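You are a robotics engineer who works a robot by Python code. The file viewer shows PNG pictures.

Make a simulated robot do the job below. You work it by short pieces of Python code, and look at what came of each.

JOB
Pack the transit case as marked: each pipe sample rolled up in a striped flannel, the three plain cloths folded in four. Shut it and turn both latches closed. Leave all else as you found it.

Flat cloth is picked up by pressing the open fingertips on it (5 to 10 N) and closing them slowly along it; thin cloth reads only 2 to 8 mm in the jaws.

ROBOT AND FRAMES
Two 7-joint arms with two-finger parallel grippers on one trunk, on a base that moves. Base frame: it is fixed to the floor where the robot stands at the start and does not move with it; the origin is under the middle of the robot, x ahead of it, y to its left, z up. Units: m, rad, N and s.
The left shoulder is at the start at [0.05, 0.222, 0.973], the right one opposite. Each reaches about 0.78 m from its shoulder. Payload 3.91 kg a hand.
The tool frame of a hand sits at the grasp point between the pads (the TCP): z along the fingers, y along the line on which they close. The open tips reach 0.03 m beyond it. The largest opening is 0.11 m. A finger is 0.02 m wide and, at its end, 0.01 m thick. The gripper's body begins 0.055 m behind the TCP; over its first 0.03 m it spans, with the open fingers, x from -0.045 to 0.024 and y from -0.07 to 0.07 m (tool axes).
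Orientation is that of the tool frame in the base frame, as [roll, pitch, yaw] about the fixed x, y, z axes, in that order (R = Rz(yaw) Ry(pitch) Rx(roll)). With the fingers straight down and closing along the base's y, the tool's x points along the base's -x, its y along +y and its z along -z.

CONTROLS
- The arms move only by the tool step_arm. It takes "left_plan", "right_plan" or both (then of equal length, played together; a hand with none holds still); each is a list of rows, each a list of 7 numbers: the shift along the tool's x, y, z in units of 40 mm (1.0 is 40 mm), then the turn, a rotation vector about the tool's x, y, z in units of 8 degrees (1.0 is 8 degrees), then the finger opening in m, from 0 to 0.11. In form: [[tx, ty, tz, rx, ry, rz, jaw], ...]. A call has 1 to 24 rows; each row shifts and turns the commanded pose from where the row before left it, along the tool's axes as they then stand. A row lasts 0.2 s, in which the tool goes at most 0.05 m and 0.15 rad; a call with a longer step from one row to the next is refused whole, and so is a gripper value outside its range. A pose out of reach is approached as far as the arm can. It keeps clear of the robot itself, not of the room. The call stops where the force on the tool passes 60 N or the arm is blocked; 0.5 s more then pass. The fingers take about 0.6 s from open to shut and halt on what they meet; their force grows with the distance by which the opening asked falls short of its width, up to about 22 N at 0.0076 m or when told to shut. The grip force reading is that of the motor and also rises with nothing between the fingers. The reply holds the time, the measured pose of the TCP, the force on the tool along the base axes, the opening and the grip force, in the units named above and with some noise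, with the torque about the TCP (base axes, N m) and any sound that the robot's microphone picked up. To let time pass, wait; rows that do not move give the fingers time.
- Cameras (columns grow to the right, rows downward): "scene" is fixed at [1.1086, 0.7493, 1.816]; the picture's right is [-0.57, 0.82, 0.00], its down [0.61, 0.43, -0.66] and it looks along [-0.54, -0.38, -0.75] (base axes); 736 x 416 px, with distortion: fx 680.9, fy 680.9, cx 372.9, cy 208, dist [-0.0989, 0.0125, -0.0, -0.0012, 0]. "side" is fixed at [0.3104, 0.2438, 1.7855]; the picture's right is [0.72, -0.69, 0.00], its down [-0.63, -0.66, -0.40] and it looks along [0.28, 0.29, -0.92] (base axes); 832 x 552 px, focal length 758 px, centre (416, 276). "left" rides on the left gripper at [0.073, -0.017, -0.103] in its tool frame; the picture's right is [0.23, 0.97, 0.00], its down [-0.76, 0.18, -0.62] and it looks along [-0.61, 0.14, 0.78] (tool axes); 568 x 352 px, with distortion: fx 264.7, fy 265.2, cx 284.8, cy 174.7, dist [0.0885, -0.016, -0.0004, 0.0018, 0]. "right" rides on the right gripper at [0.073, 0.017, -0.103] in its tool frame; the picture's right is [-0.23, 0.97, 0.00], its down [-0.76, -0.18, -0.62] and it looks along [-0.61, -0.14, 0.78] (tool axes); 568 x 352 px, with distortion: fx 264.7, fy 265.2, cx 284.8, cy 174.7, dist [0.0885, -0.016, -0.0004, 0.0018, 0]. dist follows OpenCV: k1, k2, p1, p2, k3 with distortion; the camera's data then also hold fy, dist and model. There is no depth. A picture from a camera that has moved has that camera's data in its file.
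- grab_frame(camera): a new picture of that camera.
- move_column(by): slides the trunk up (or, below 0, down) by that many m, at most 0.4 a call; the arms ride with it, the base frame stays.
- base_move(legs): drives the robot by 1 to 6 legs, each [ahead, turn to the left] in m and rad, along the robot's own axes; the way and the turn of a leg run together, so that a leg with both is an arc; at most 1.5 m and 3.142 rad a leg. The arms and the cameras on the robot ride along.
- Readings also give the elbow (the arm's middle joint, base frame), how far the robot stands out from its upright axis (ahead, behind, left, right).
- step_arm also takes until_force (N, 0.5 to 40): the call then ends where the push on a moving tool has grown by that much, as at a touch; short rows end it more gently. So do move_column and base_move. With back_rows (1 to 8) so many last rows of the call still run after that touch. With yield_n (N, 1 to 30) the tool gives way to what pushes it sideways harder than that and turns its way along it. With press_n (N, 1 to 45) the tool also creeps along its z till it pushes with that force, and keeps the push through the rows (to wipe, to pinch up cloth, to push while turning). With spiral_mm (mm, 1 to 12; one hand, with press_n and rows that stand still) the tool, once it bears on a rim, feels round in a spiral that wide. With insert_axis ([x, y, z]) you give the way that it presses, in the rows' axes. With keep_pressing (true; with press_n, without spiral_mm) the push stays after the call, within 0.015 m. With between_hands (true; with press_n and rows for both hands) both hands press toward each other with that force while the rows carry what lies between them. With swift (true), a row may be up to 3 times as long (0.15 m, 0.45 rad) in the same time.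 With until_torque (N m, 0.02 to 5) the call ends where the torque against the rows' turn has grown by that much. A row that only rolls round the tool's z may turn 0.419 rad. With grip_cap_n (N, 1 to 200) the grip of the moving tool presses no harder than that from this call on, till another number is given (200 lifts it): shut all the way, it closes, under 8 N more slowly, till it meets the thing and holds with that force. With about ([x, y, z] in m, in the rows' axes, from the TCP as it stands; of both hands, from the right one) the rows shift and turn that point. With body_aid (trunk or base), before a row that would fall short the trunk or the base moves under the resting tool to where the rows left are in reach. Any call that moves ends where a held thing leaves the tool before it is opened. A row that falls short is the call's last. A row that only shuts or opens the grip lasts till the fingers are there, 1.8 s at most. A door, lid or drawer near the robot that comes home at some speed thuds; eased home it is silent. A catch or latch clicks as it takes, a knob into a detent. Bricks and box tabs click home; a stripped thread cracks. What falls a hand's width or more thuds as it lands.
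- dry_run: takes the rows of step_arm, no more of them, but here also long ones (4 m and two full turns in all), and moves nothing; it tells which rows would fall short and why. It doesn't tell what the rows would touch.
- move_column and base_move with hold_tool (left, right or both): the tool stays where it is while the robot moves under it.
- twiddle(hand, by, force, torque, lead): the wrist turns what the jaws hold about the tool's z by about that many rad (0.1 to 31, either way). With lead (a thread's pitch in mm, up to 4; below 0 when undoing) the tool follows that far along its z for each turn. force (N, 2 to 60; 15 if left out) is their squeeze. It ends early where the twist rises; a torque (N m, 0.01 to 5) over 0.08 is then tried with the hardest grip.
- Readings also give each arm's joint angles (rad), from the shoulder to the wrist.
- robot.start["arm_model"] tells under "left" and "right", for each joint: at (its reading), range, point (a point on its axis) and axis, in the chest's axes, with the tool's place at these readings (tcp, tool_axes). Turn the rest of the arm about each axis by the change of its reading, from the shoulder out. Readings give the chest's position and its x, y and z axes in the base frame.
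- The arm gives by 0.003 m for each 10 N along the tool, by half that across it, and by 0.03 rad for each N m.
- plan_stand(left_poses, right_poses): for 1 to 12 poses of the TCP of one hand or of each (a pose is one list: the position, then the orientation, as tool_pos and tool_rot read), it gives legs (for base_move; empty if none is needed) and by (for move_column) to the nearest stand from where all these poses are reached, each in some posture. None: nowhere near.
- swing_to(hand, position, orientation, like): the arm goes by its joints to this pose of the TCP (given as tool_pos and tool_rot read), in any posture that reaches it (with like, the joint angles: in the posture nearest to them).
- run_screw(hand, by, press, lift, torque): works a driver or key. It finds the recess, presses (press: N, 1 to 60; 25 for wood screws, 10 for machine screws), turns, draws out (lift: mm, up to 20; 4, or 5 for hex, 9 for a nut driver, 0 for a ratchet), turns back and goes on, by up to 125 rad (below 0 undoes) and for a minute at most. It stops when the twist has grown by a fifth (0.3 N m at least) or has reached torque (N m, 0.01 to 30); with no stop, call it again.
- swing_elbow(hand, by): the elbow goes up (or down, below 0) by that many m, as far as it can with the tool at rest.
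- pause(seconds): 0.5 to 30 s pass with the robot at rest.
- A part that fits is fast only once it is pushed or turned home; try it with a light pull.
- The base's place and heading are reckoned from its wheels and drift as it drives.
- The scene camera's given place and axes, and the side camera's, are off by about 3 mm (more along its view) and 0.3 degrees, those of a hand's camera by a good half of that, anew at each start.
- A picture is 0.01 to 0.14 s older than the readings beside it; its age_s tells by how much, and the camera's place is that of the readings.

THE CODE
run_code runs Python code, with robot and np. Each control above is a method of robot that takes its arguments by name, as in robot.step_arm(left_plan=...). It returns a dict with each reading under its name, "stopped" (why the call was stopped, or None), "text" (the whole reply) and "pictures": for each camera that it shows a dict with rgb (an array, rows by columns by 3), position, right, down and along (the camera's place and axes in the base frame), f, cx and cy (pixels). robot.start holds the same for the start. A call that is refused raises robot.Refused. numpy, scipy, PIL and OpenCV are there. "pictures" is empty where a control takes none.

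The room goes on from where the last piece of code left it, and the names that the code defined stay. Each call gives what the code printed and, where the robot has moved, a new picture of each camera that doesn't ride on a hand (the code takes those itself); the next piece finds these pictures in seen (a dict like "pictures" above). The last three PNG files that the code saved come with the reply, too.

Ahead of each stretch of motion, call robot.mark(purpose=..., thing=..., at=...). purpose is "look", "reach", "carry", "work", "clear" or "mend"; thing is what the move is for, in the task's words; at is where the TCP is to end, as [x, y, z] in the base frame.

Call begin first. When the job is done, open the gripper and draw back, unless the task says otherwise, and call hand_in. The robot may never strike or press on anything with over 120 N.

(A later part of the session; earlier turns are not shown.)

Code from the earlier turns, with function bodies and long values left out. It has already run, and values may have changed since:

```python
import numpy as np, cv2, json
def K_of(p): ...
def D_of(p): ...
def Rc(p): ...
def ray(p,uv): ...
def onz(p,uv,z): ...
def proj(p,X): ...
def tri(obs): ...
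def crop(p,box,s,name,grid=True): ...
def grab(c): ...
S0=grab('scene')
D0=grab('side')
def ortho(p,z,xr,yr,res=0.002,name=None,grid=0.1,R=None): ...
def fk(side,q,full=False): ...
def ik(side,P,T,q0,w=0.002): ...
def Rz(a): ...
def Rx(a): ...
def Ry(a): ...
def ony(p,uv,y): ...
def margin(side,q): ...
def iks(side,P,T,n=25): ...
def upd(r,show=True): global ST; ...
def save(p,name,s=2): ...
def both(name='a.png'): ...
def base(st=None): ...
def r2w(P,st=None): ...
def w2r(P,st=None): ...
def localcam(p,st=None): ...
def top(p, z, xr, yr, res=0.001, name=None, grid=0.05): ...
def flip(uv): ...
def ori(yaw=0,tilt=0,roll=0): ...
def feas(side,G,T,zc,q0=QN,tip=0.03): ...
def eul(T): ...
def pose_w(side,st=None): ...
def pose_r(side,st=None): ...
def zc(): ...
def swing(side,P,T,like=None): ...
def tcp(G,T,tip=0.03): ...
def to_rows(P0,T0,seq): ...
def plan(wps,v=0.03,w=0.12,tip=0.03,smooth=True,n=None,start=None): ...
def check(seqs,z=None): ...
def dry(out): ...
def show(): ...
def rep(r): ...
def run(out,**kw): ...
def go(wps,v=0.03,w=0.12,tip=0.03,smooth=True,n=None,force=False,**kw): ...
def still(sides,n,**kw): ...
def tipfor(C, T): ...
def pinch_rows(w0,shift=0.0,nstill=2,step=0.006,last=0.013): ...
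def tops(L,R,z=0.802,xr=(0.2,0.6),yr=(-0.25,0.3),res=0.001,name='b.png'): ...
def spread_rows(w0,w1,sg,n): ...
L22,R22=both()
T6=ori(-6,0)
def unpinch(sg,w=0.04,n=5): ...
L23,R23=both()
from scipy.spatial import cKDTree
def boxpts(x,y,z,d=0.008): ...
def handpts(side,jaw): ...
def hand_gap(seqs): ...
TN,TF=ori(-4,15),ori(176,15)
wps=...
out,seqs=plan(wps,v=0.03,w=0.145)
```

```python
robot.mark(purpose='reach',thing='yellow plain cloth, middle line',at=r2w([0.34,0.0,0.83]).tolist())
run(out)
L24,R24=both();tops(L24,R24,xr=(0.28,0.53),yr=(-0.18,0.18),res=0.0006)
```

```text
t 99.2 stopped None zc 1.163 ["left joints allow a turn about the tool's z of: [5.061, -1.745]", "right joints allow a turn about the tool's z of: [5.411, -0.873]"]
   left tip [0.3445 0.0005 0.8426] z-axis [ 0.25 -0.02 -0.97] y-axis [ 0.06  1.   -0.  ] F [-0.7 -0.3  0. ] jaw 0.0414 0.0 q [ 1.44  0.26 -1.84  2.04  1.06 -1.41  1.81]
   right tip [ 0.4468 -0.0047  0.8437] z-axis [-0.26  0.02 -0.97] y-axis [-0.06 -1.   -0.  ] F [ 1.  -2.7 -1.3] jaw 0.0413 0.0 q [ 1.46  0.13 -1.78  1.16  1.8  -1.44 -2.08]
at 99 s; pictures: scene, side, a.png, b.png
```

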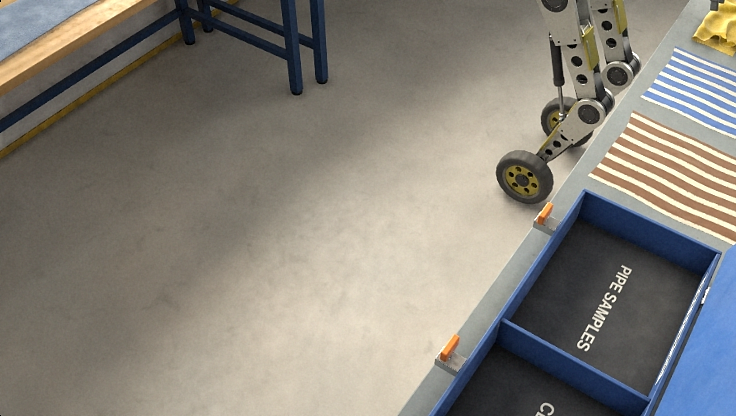

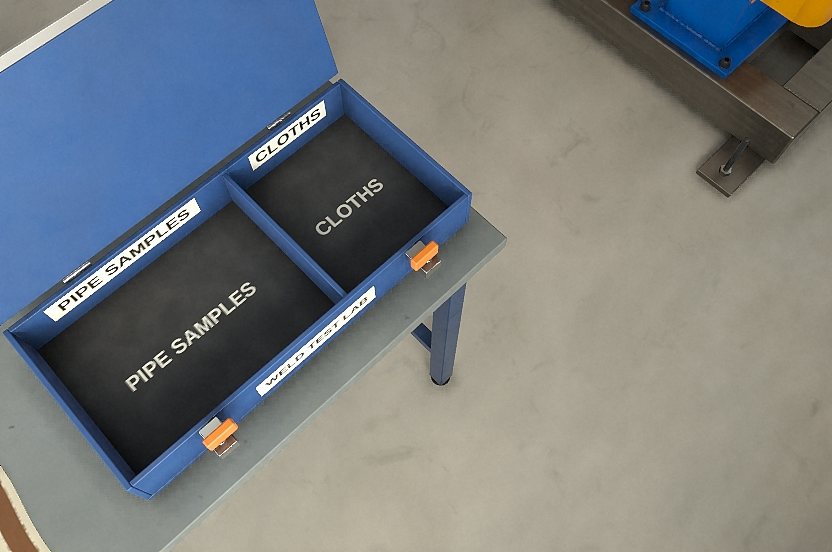

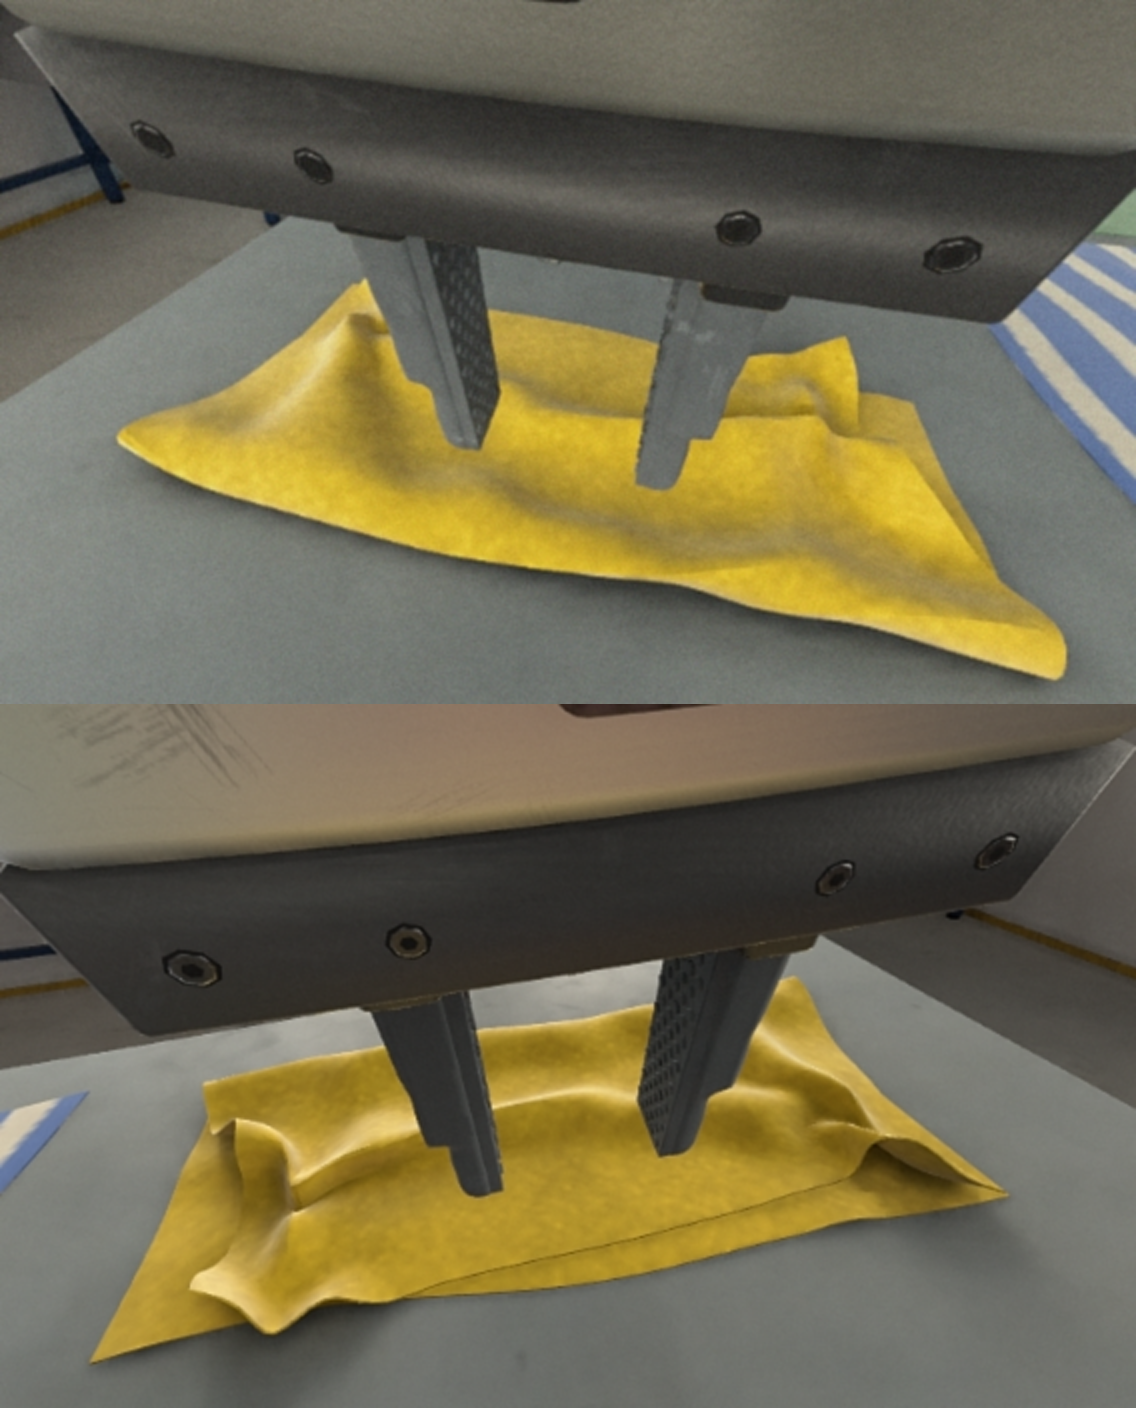

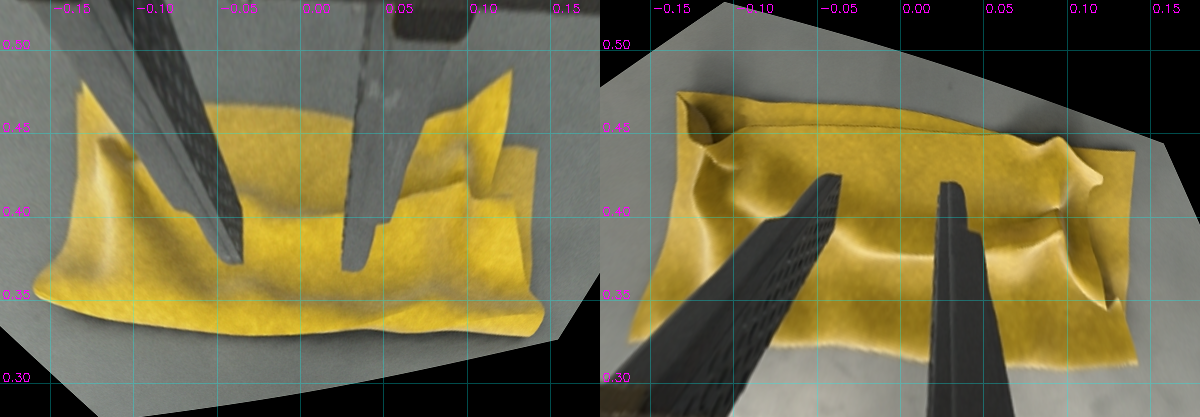

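```python
def pinch(sides,w0,shift=None,press=7,nstill=3,step=0.006,last=0.012):
    js=list(np.linspace(w0,last,int(np.ceil((w0-last)/step))+1)[1:]); out={}
    for s in sides:
        sh=(shift or {}).get(s,0); rows=[[0,0,0,0,0,0,w0]]*nstill; prev=w0
        for j in js:
            rows.append([0,float(sh*(prev-j)/2/0.04),0,0,0,0,float(j)]); prev=j
        rows.append([0,0,0,0,0,0,float(last)]); out[s]=rows
    run(out,press_n=press)
    return run({s:[[0,0,0,0,0,0,0.0]] for s in sides})
go({'left':[(tipfor((0.336,0.002,0.8035),TN),TN,0.04)],'right':[(tipfor((0.448,-0.004,0.8035),TF),TF,0.04)]},v=0.015)
pinch(['left','right'],0.04)
L25,R25=both()
```

```text
t 100.4 stopped None zc 1.165 ["left joints allow a turn about the tool's z of: [5.236, -2.269]", "right joints allow a turn about the tool's z of: [5.236, -0.873]"]
   left tip [0.3459 0.0014 0.8061] z-axis [ 0.26 -0.02 -0.96] y-axis [0.08 1.   0.  ] F [-0.  -0.4  0.7] jaw 0.0384 0.0 q [ 1.38  0.24 -1.92  1.99  0.96 -1.35  1.82]
   right tip [ 0.4386 -0.0032  0.8057] z-axis [-0.26  0.02 -0.97] y-axis [-0.07 -1.   -0.01] F [ 3.4 -1.1 -0.7] jaw 0.0413 0.0 q [ 1.39  0.12 -1.8   1.14  1.75 -1.38 -2.08]
t 103.8 stopped None zc 1.165 ["left joints allow a turn about the tool's z of: [5.236, -2.269]", "right joints allow a turn about the tool's z of: [5.236, -0.873]"]
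   left tip [0.3476 0.0009 0.8036] z-axis [ 0.27 -0.03 -0.96] y-axis [ 0.07  1.   -0.01] F [-1.5  0.   6.4] jaw 0.0114 1.8 q [ 1.38  0.25 -1.92  1.98  0.95 -1.34  1.81]
   right tip [ 0.4374 -0.0022  0.8041] z-axis [-0.25  0.02 -0.97] y-axis [-0.07 -1.   -0.  ] F [ 3.3 -1.   6.9] jaw 0.0122 1.5 q [ 1.38  0.11 -1.8   1.15  1.74 -1.38 -2.06]
t 109.0 stopped None zc 1.165 ["left joints allow a turn about the tool's z of: [5.236, -2.269]", "right joints allow a turn about the tool's z of: [5.236, -0.873]"]
   left tip [0.3471 0.0016 0.8036] z-axis [ 0.26 -0.02 -0.96] y-axis [0.07 1.   0.  ] F [-1.2  0.8  6.3] jaw 0.0026 4.3 q [ 1.38  0.25 -1.92  1.98  0.96 -1.35  1.81]
   right tip [ 0.4378 -0.0021  0.8042] z-axis [-0.25  0.02 -0.97] y-axis [-0.07 -1.    0.  ] F [ 3.2 -2.1  7.6] jaw 0.0046 5.3 q [ 1.38  0.11 -1.8   1.14  1.74 -1.38 -2.07]
at 109 s; pictures: scene, side, a.png
```

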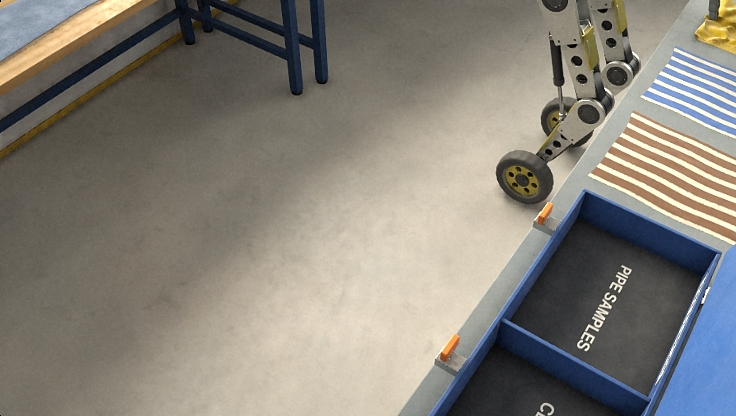

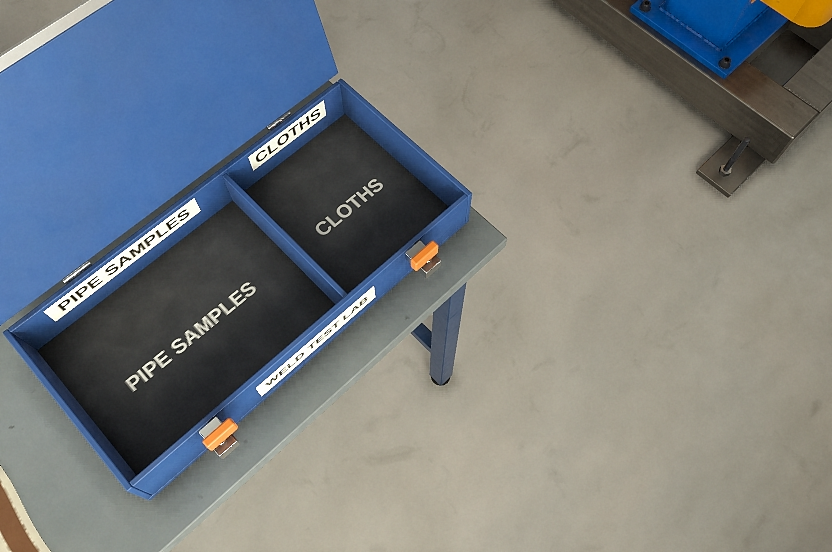

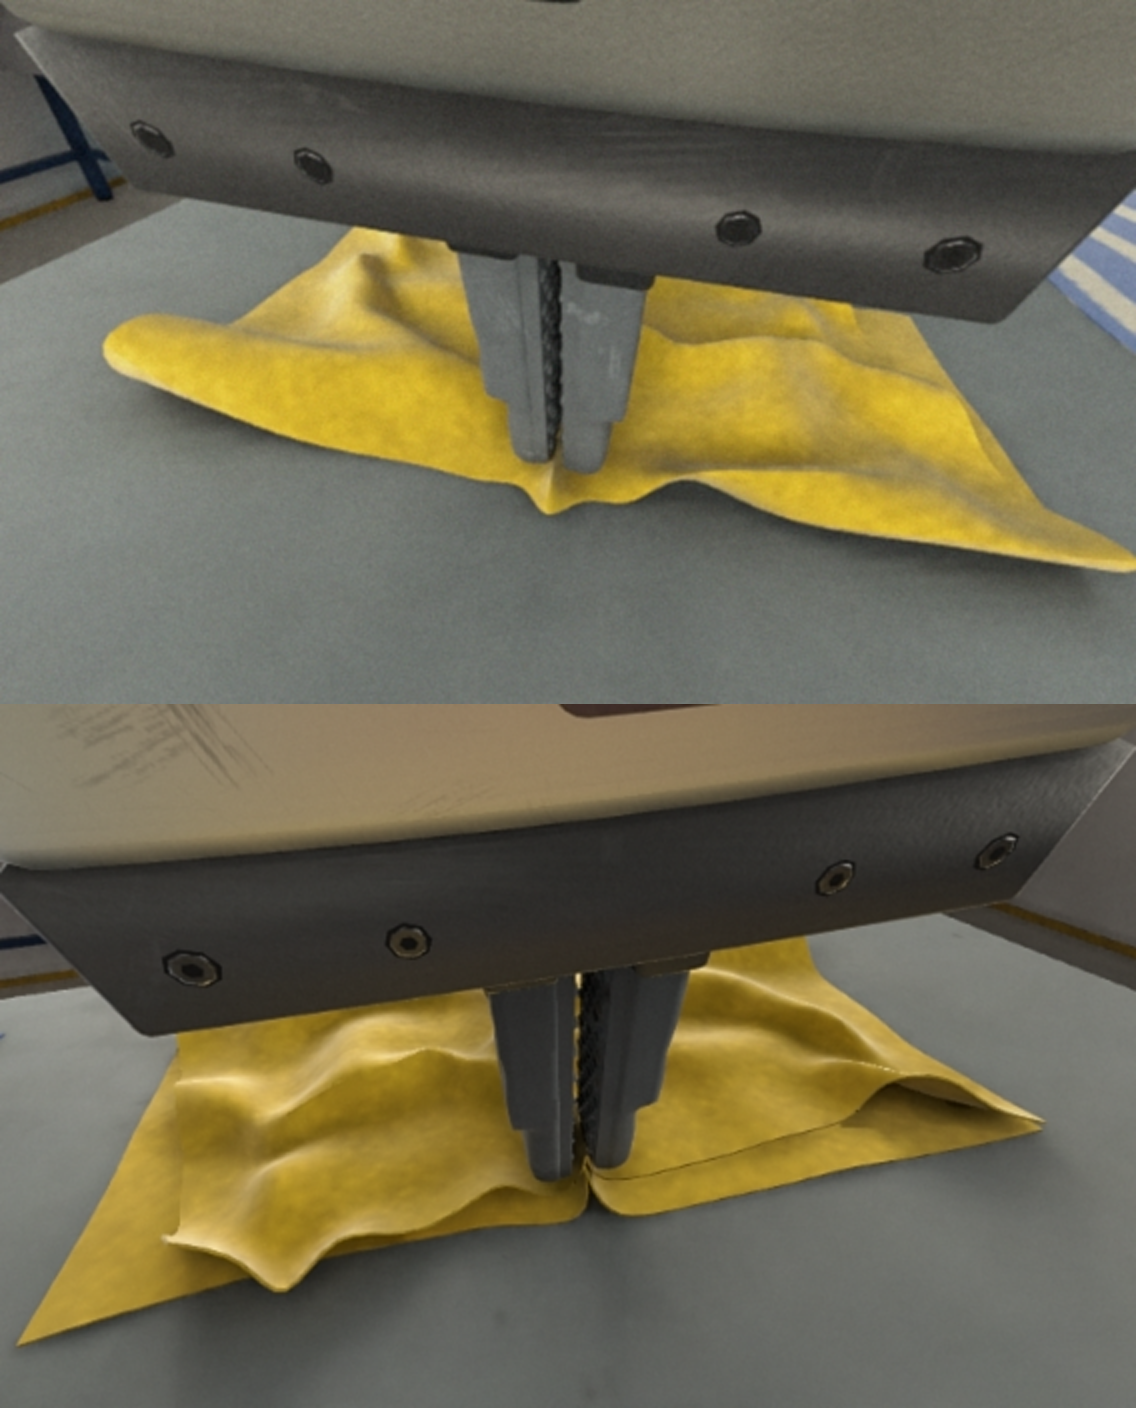

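```python
run({s:[[0,0,-0.08,0,0,0,0.0],[0,0,0,0,0,0,0.0]] for s in ['left','right']},grip_cap_n=15)
```

```text
t 109.9 stopped None zc 1.165 ["left joints allow a turn about the tool's z of: [5.236, -2.269]", "right joints allow a turn about the tool's z of: [5.236, -0.873]"]
   left tip [0.3471 0.0017 0.8042] z-axis [ 0.27 -0.02 -0.96] y-axis [0.07 1.   0.  ] F [-1.5 -0.7  0. ] jaw 0.0019 13.4 q [ 1.38  0.25 -1.92  1.98  0.96 -1.35  1.81]
   right tip [ 0.4383 -0.0026  0.8045] z-axis [-0.25  0.02 -0.97] y-axis [-0.07 -1.    0.  ] F [ 3.  -1.5  2.4] jaw 0.0029 13.8 q [ 1.38  0.11 -1.8   1.14  1.74 -1.39 -2.07]
at 110 s; pictures: scene, side
```

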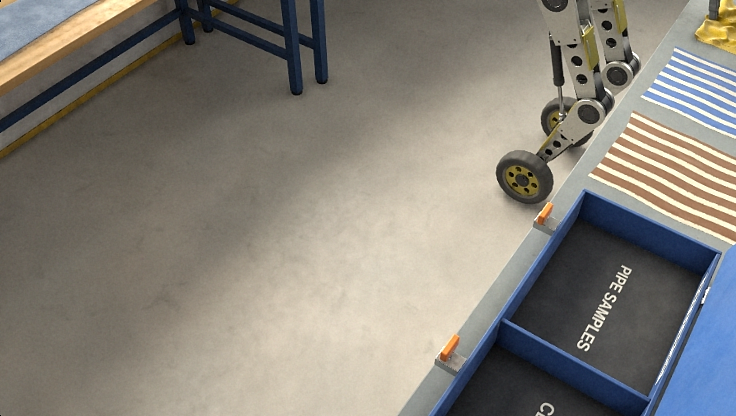

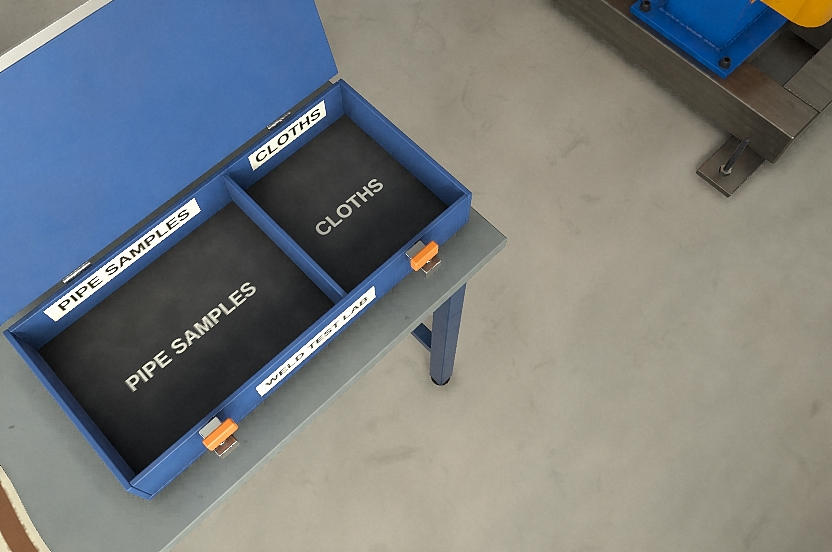

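```python
robot.mark(purpose='work',thing='yellow plain cloth, second fold',at=r2w([0.36,0.0,1.01]).tolist())
go({'left':[((0.352,0.001,0.89),TN,0),((0.368,0.001,0.975),TN,0)],'right':[((0.444,-0.003,0.89),TF,0),((0.460,-0.003,0.975),TF,0)]},v=0.018)
L26,R26=both(); crop(seen['scene'],(676,0,736,60),12,'c.png')
```

```text
t 112.4 stopped None zc 1.164 ["left joints allow a turn about the tool's z of: [4.538, -1.396]", "right joints allow a turn about the tool's z of: [5.411, -0.873]"]
   left tip [0.3678 0.0009 0.9751] z-axis [ 0.26 -0.02 -0.97] y-axis [ 0.07  1.   -0.01] F [-0.7 -0.1 -0.4] jaw 0.0019 13.3 q [ 1.67  0.31 -1.58  2.05  1.41 -1.57  1.67]
   right tip [ 0.4597 -0.0038  0.974 ] z-axis [-0.26  0.02 -0.97] y-axis [-0.07 -1.   -0.  ] F [ 1.9  0.1 -1.7] jaw 0.0029 14.1 q [ 1.67  0.14 -1.65  1.16  1.92 -1.67 -2.05]
at 112 s; pictures: scene, side, a.png, c.png
```

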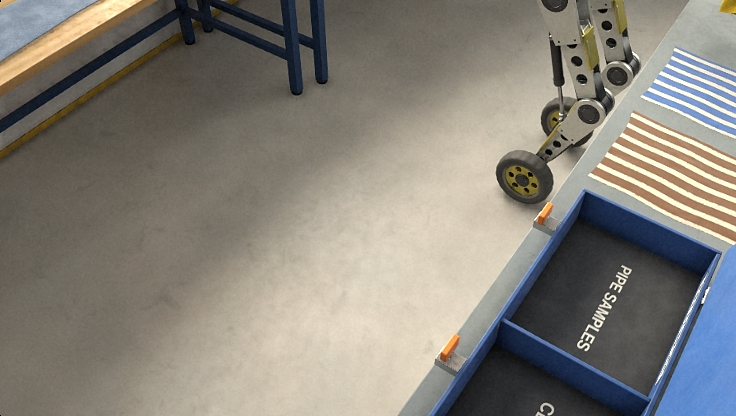

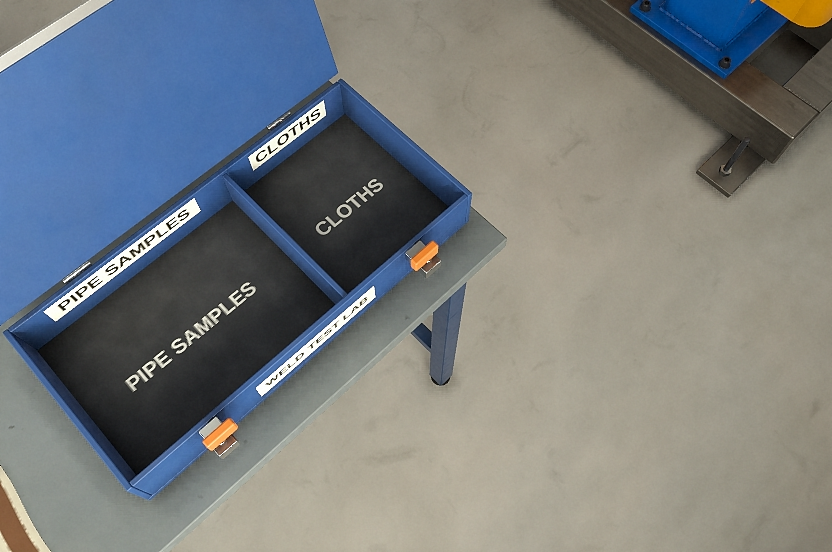

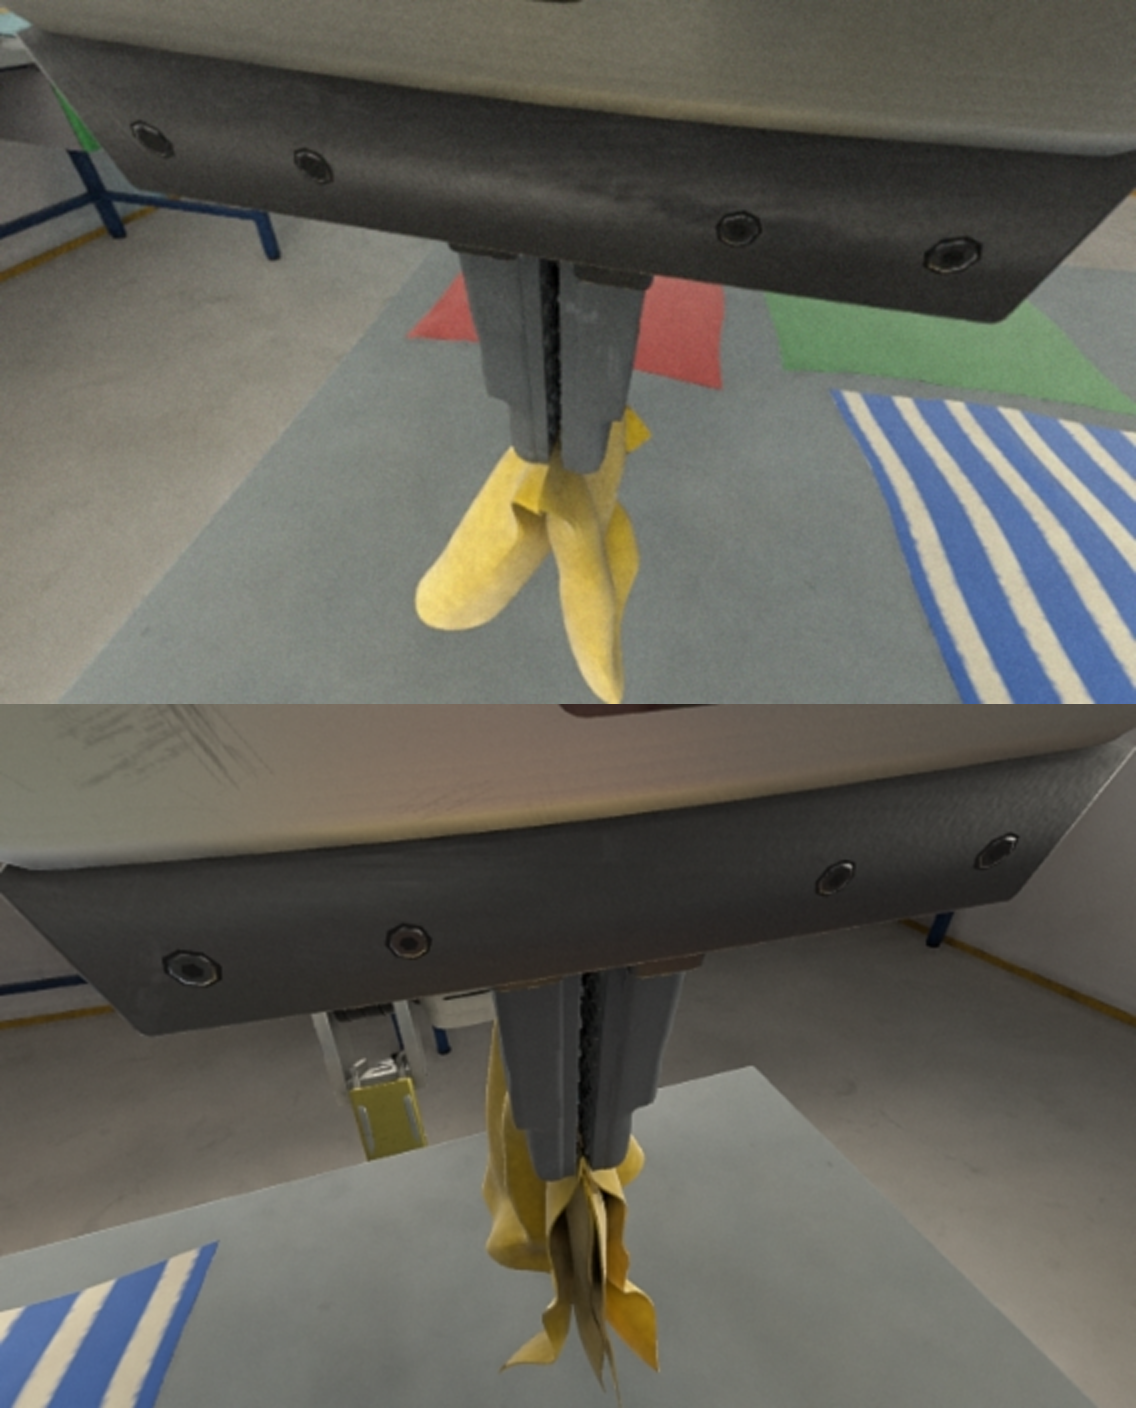

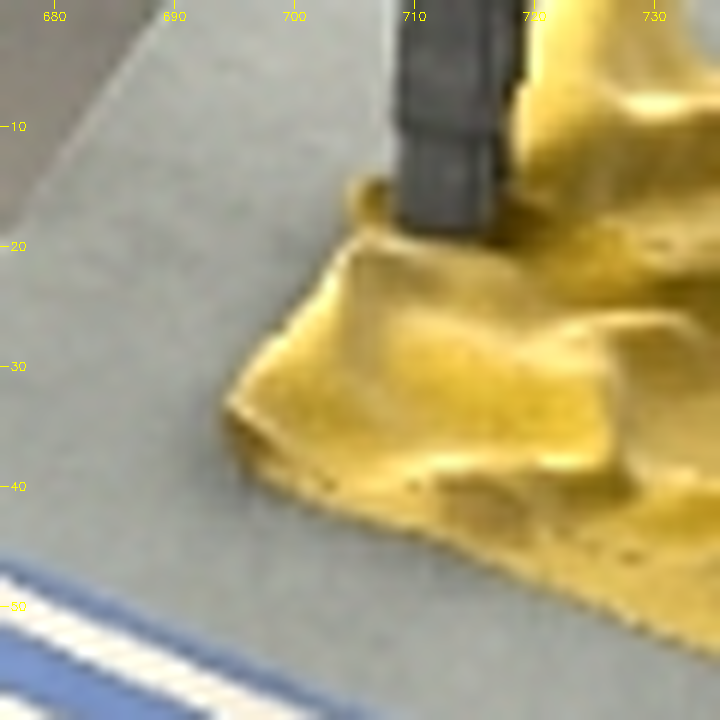

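```python
def pair(c,ang,half,lean=15,z=None):
    # ang: direction from the right hand to the left hand, degrees from ahead; cameras outward
    d=np.array([np.cos(np.radians(ang)),np.sin(np.radians(ang)),0]); c=np.array(c,float)
    return (c+half*d,ori(ang-180,lean)),(c-half*d,ori(ang,lean))
def pairwps(l,jaw=None):
    w={'left':[],'right':[]}
    for a in l:
        L,R=pair(*a); w['left'].append((*L,jaw)); w['right'].append((*R,jaw))
    return w
robot.mark(purpose='carry',thing='yellow plain cloth to the CLOTHS compartment',at=[0.57,0.66,0.85])
wps=pairwps([((0.414,-0.001,0.99),147,0.046),((0.412,0,1.005),118,0.046),((0.41,0,1.02),90,0.046)],0)
out,seqs=plan(wps,v=0.03,w=0.13);print(len(out['left']),check(seqs),hand_gap(seqs).min());t=dry(out);print(t)
if 'every row' in t:
    run(out)
    rep(robot.move_column(by=0.056))
    upd(robot.base_move(legs=[[-0.12,0],[0,-1.70],[1.03,0],[0.24*1.70,1.70]]))
L27,R27=both()
```

```text
12 {'left': (np.float64(0.0), np.float64(0.41), array([ 1.62,  0.58, -1.41,  1.85,  1.74, -1.49, -0.29])), 'right': (np.float64(0.0), np.float64(0.36), array([ 1.87,  0.58, -1.71,  1.85,  1.91, -1.28, -0.34]))} 0.031
every row is in reach
t 115.7 stopped None zc 1.164 ["left joints allow a turn about the tool's z of: [2.618, -3.316]", "right joints allow a turn about the tool's z of: [3.84, -2.618]"]
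   left tip [0.4102 0.0461 1.0194] z-axis [-0.   -0.26 -0.97] y-axis [ 1.    0.01 -0.01] F [-1.2 -0.1  0.1] jaw 0.0019 13.6 q [ 1.64  0.58 -1.43  1.85  1.76 -1.48 -0.28]
   right tip [ 0.4105 -0.0463  1.0202] z-axis [ 0.    0.26 -0.97] y-axis [-1. -0. -0.] F [ 3.2 -2.3 -1.8] jaw 0.0027 13.1 q [ 1.87  0.58 -1.71  1.85  1.91 -1.29 -0.34]
t 117.0 stopped None zc 1.219 
   left tip [0.4106 0.0462 1.0745] z-axis [-0.01 -0.26 -0.97] y-axis [ 1.    0.   -0.01] F [ 0.  -1.2 -1.5] jaw 0.0019 12.9 q [ 1.65  0.58 -1.44  1.84  1.76 -1.47 -0.29]
   right tip [ 0.4108 -0.0462  1.0751] z-axis [-0.    0.26 -0.97] y-axis [-1. -0. -0.] F [ 0.3 -1.  -1.7] jaw 0.0027 13.1 q [ 1.88  0.58 -1.71  1.85  1.91 -1.28 -0.35]
t 131.5 stopped None base [0.4954, 0.3146, 1.675] chest z 1.2192
  left [0.4019, 0.7172, 1.1045] [-3.136, 0.262, -3.03] F [0.9, -0.4, -0.2] jaw 0.0019 13.1 q [1.649, 0.585, -1.436, 1.85, 1.761, -1.473, -0.281]
  right [0.5099, 0.7286, 1.1049] [-3.14, 0.262, 0.106] F [2.7, 2.0, -4.5] jaw 0.0027 12.8 q [1.876, 0.585, -1.71, 1.85, 1.909, -1.285, -0.344]
   ['cut short: leg 4']
at 132 s; pictures: scene, side, a.png
```

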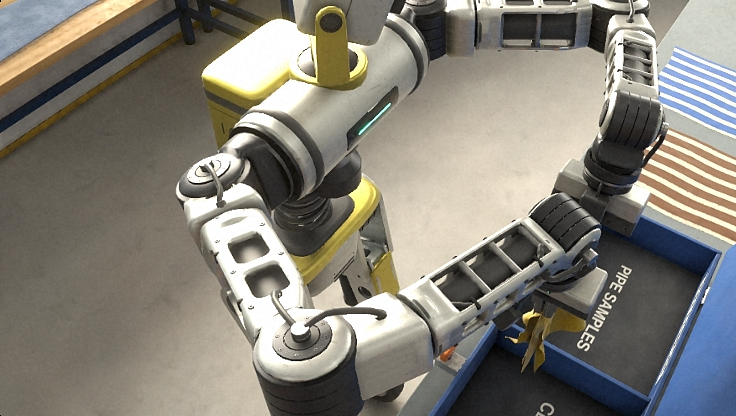

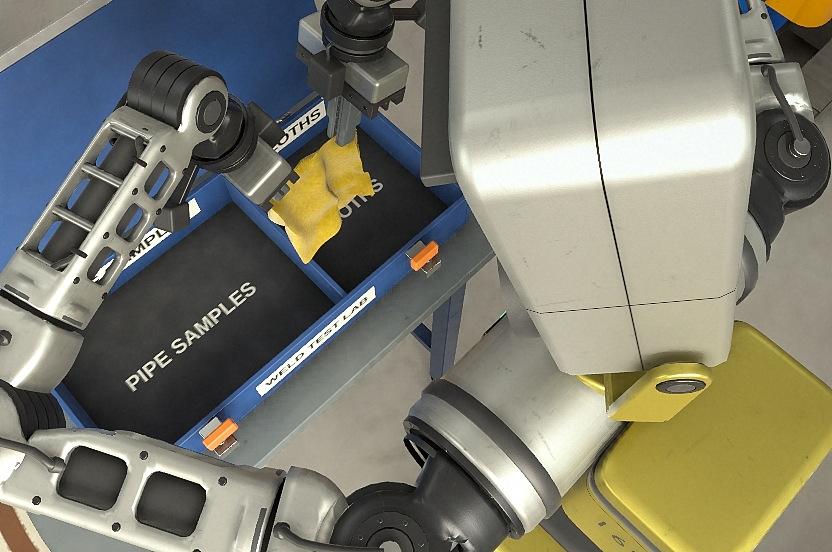

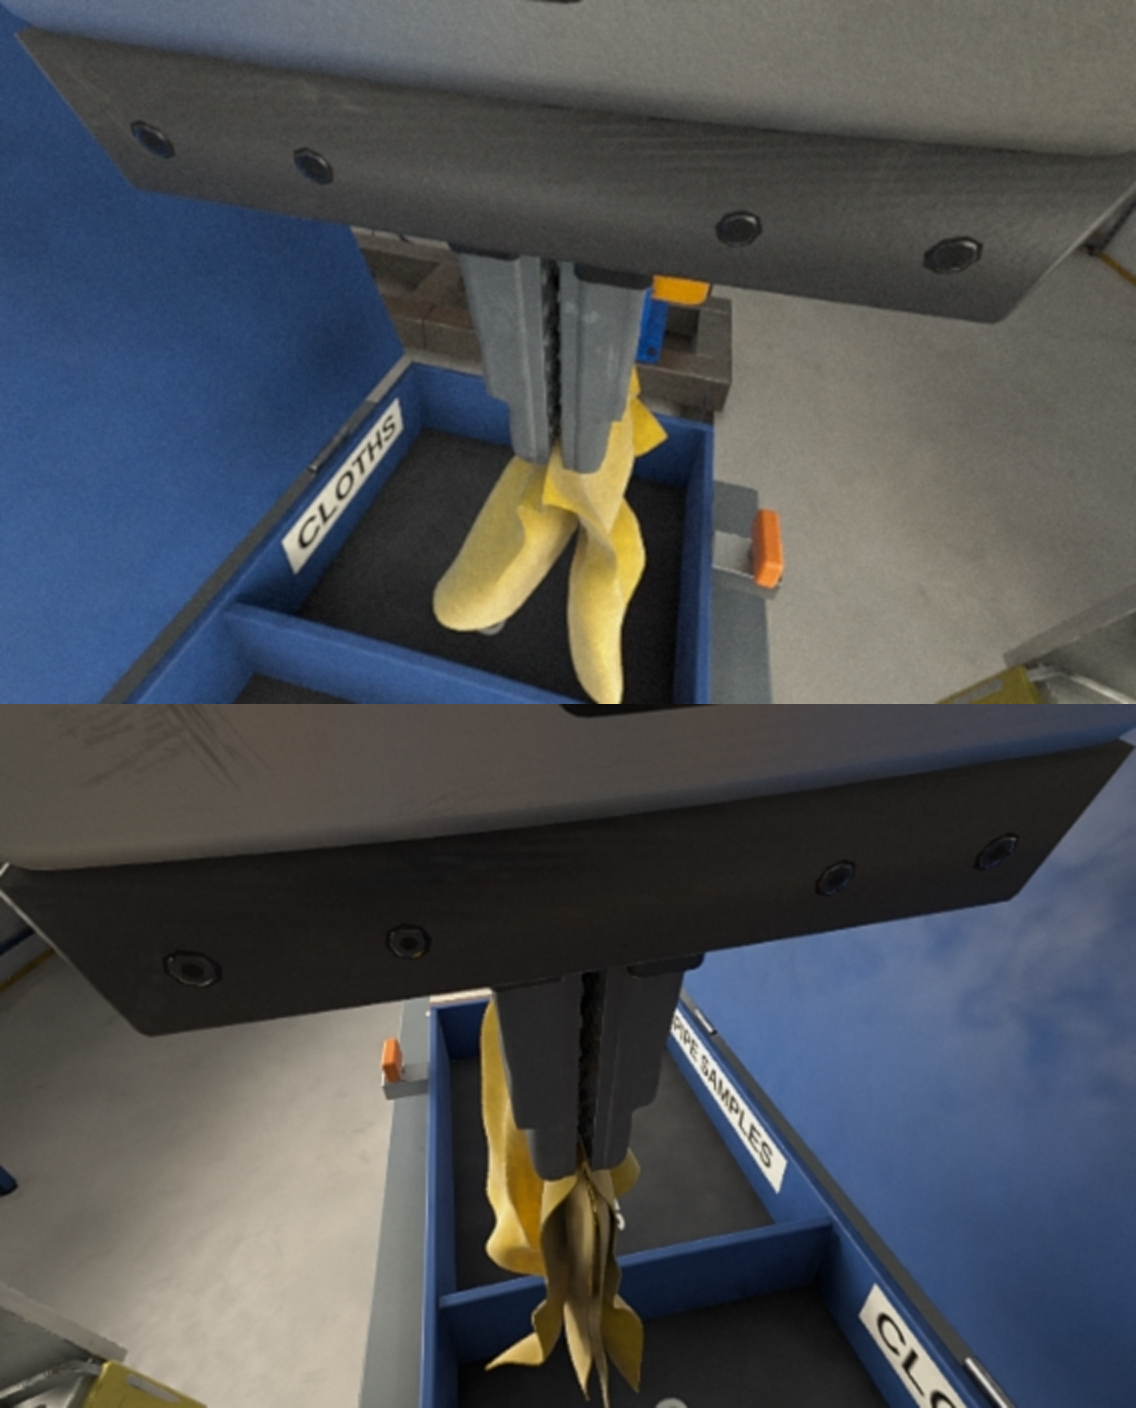

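```python
l27,r27=localcam(L27),localcam(R27)
print('div back',tri([(l27,flip((232,608))),(r27,flip((830,1223)))]))
ZR=0.875
pairs=[('backright',onz(D0,(341,82),ZR),onz(l27,flip((414,365)),ZR)),('frontright',onz(D0,(469,194),ZR),onz(l27,flip((711,428)),ZR)),
 ('divback',onz(D0,(225,175),ZR),onz(l27,flip((232,608)),ZR)),('divback',onz(D0,(225,175),ZR),onz(r27,flip((830,1223)),ZR)),('divfront',onz(D0,(344.5,299),ZR),onz(r27,flip((440,1301)),ZR)),
 ('frontleft',onz(S0,(584,190),ZR),onz(r27,flip((432,1007)),ZR))]
for p in pairs: print(p)
def fit2d(A,B):
    # A world, B robot frame -> origin, heading
    A=np.array(A)[:,:2];B=np.array(B)[:,:2];a=A.mean(0);b=B.mean(0);H=(B-b).T@(A-a)
    th=np.arctan2(H[0,1]-H[1,0],H[0,0]+H[1,1]);R=Rz(th)[:2,:2];o=a-R@b
    return o,th,np.round(B@R.T+o-A,4)
o,th,res=fit2d([p[1] for p in pairs],[p[2] for p in pairs]);print(o,np.degrees(th),res)
# lid: its right edge lies in the plane of the case's right side
def onx(p,uv,x):
    d=ray(p,uv)[0];o=np.array(p['position']);return o+d*(x-o[0])/d[0]
xr=pairs[0][1][0]+0.003
print('lid edge',onx(D0,(337.5,72.5),xr),onx(D0,(315,0),xr))
a=onx(D0,(337.5,72.5),xr);b=onx(D0,(315,0),xr);u=(b-a)/np.linalg.norm(b-a);nl=np.cross([1,0,0],u);print(np.degrees(np.arctan2(u[2],-u[1])))
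def onplane(p,uv,a,n):
    d=ray(p,uv)[0];o=np.array(p['position']);return o+d*((a-o)@n)/(d@n)
for uv in[(0,72),(113,0),(0,57),(91,0)]: X=onplane(D0,uv,a,nl);print(uv,X,(X-a)@u)
print('floor',tri([(l27,flip((298,613))),(r27,flip((815,1292)))]))
```

```text
div back (array([0.5941, 0.0256, 0.874 ]), [array([1.3, 0.7]), array([ 1.1, -0.6])])
('backright', array([0.7247, 0.8363, 0.875 ]), array([ 0.5957, -0.2015,  0.875 ]))
('frontright', array([0.726 , 0.5719, 0.875 ]), array([ 0.3259, -0.1976,  0.875 ]))
('divback', array([0.5021, 0.8286, 0.875 ]), array([0.5916, 0.0263, 0.875 ]))
('divback', array([0.5021, 0.8286, 0.875 ]), array([0.5954, 0.0255, 0.875 ]))
('divfront', array([0.4985, 0.5739, 0.875 ]), array([0.3406, 0.0354, 0.875 ]))
('frontleft', array([0.1533, 0.573 , 0.875 ]), array([0.3425, 0.3909, 0.875 ]))
[0.5433 0.2373] 91.51677257007746 [[ 0.0042  0.0018]
 [ 0.0062 -0.0036]
 [-0.0008 -0.0006]
 [-0.0001  0.0032]
 [ 0.0003  0.0029]
 [-0.0098 -0.0037]]
lid edge [0.7277 0.8461 0.8853] [0.7277 0.8736 1.0095]
102.49089830874198
(0, 72) [0.3519 0.906  1.1558] 0.27702550768381534
(113, 0) [0.4915 0.906  1.1557] 0.27693450921184604
(0, 57) [0.3612 0.9089 1.1688] 0.29035147935627986
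(91, 0) [0.471  0.9088 1.1684] 0.2899070819649537
floor (array([0.5784, 0.0043, 0.8347]), [array([1. , 0.5]), array([ 1. , -0.5])])
at 132 s; pictures: none, as the robot has not moved
```

```python
A=88.5;yc=-0.083
wps=pairwps([((0.475,-0.06,1.06),A,0.046),((0.505,yc,1.0),A,0.046),((0.54,yc-0.001,0.955),A,0.046),((0.54,yc-0.001,0.93),A,0.046),((0.505,yc,0.917),A,0.046),((0.465,yc,0.885),A,0.046)],0)
out,seqs=plan(wps,v=0.018,w=0.13);print(len(out['left']),check(seqs));t=dry(out);print(t)
if 'every row' in t: run(out,until_force=None) if False else run(out)
L28,R28=both()
```

```text
19 {'left': (np.float64(0.0), np.float64(0.48), array([ 1.34,  0.23, -1.65,  1.37,  1.5 , -1.16, -0.47])), 'right': (np.float64(0.0), np.float64(0.68), array([ 1.51,  0.69, -1.89,  1.63,  1.67, -1.  , -0.66]))}
every row is in reach
t 136.4 stopped None zc 1.218 ["left joints allow a turn about the tool's z of: [2.443, -3.491]", "right joints allow a turn about the tool's z of: [3.665, -2.269]"]
   left tip [ 0.467  -0.0365  0.8852] z-axis [-0.01 -0.26 -0.97] y-axis [ 1.   -0.03  0.  ] F [0.5 0.  1.6] jaw 0.0019 13.2 q [ 1.33  0.24 -1.63  1.38  1.48 -1.18 -0.47]
   right tip [ 0.4642 -0.1293  0.8849] z-axis [ 0.01  0.26 -0.97] y-axis [-1.    0.02 -0.  ] F [ 1.9 -1.3  0.1] jaw 0.0027 13.2 q [ 1.51  0.68 -1.88  1.63  1.67 -1.01 -0.65]
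at 136 s; pictures: scene, side, a.png
```

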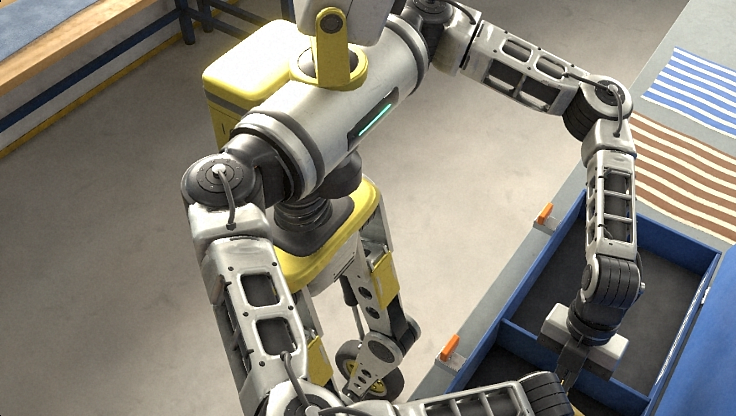

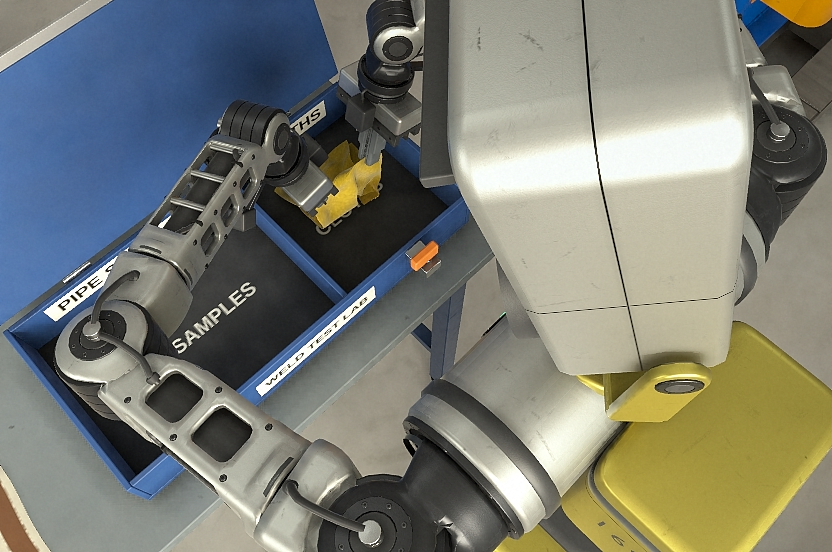

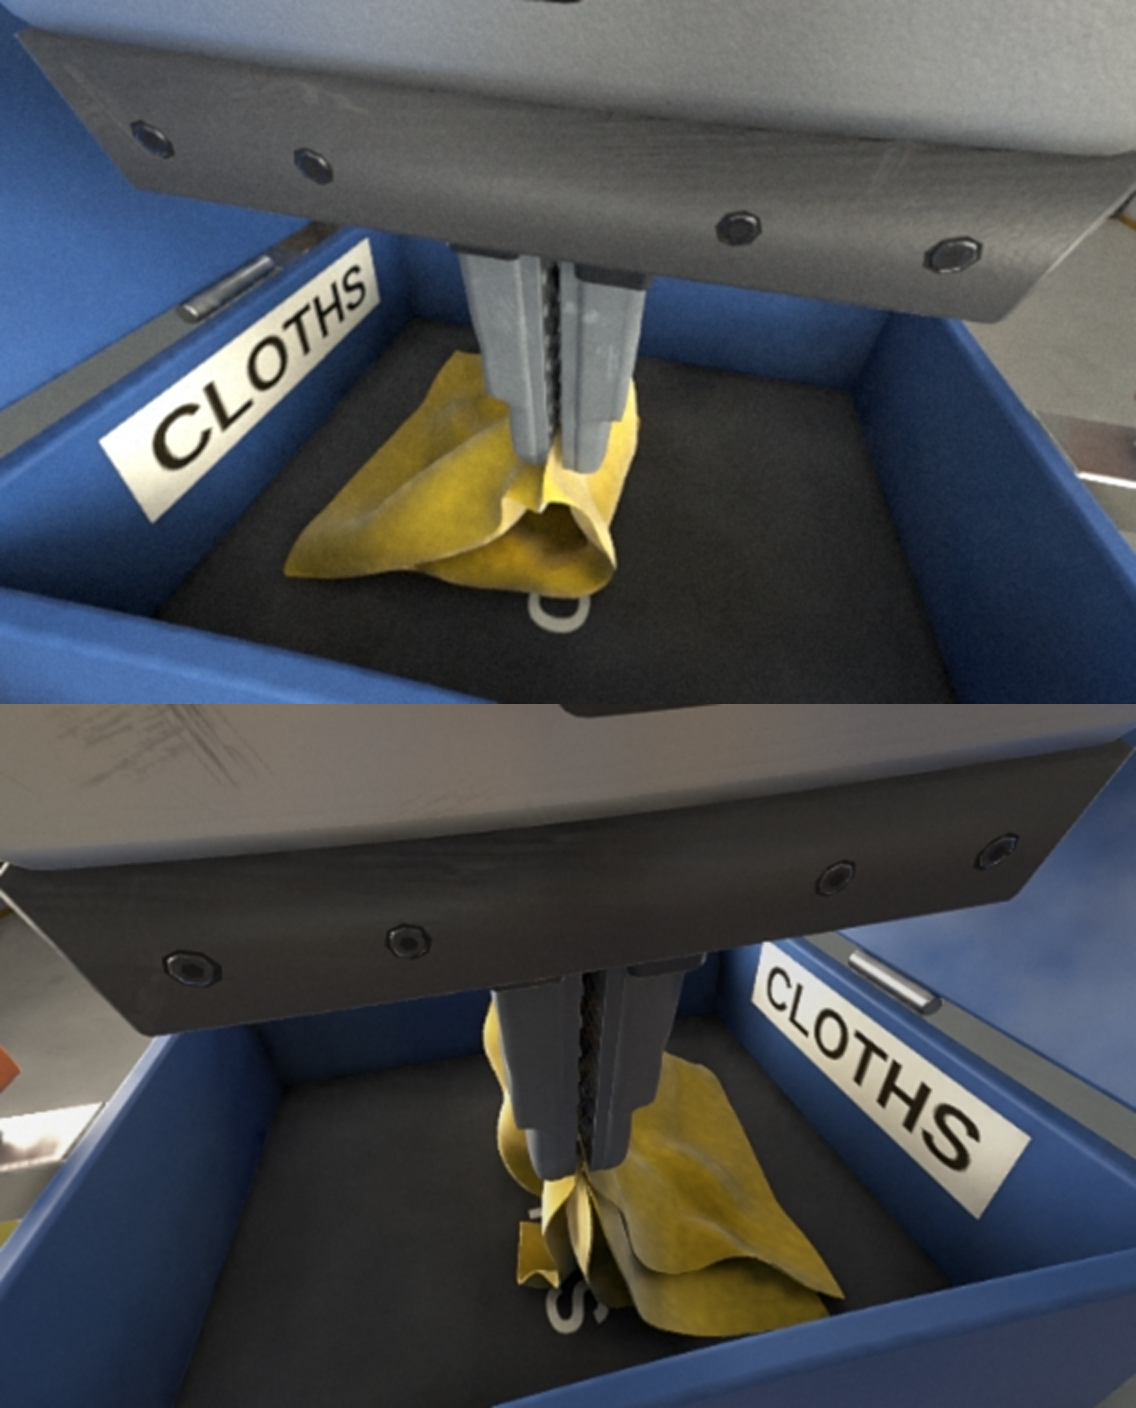

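```python
go(pairwps([((0.425,yc+0.001,0.88),A,0.046)],0),v=0.012)
L29,R29=both()
```

```text
t 137.8 stopped None zc 1.219 ["left joints allow a turn about the tool's z of: [2.618, -3.316]", "right joints allow a turn about the tool's z of: [3.491, -2.443]"]
   left tip [ 0.4258 -0.0358  0.88  ] z-axis [-0.01 -0.26 -0.97] y-axis [ 1.   -0.03  0.  ] F [ 2.1 -0.7  1.2] jaw 0.0019 13.5 q [ 1.33  0.3  -1.68  1.57  1.42 -1.15 -0.32]
   right tip [ 0.4234 -0.1276  0.88  ] z-axis [ 0.01  0.26 -0.97] y-axis [-1.    0.03 -0.  ] F [ 3.3 -2.6 -0.8] jaw 0.0027 13.1 q [ 1.52  0.74 -1.94  1.81  1.57 -0.96 -0.51]
at 138 s; pictures: scene, side, a.png
```

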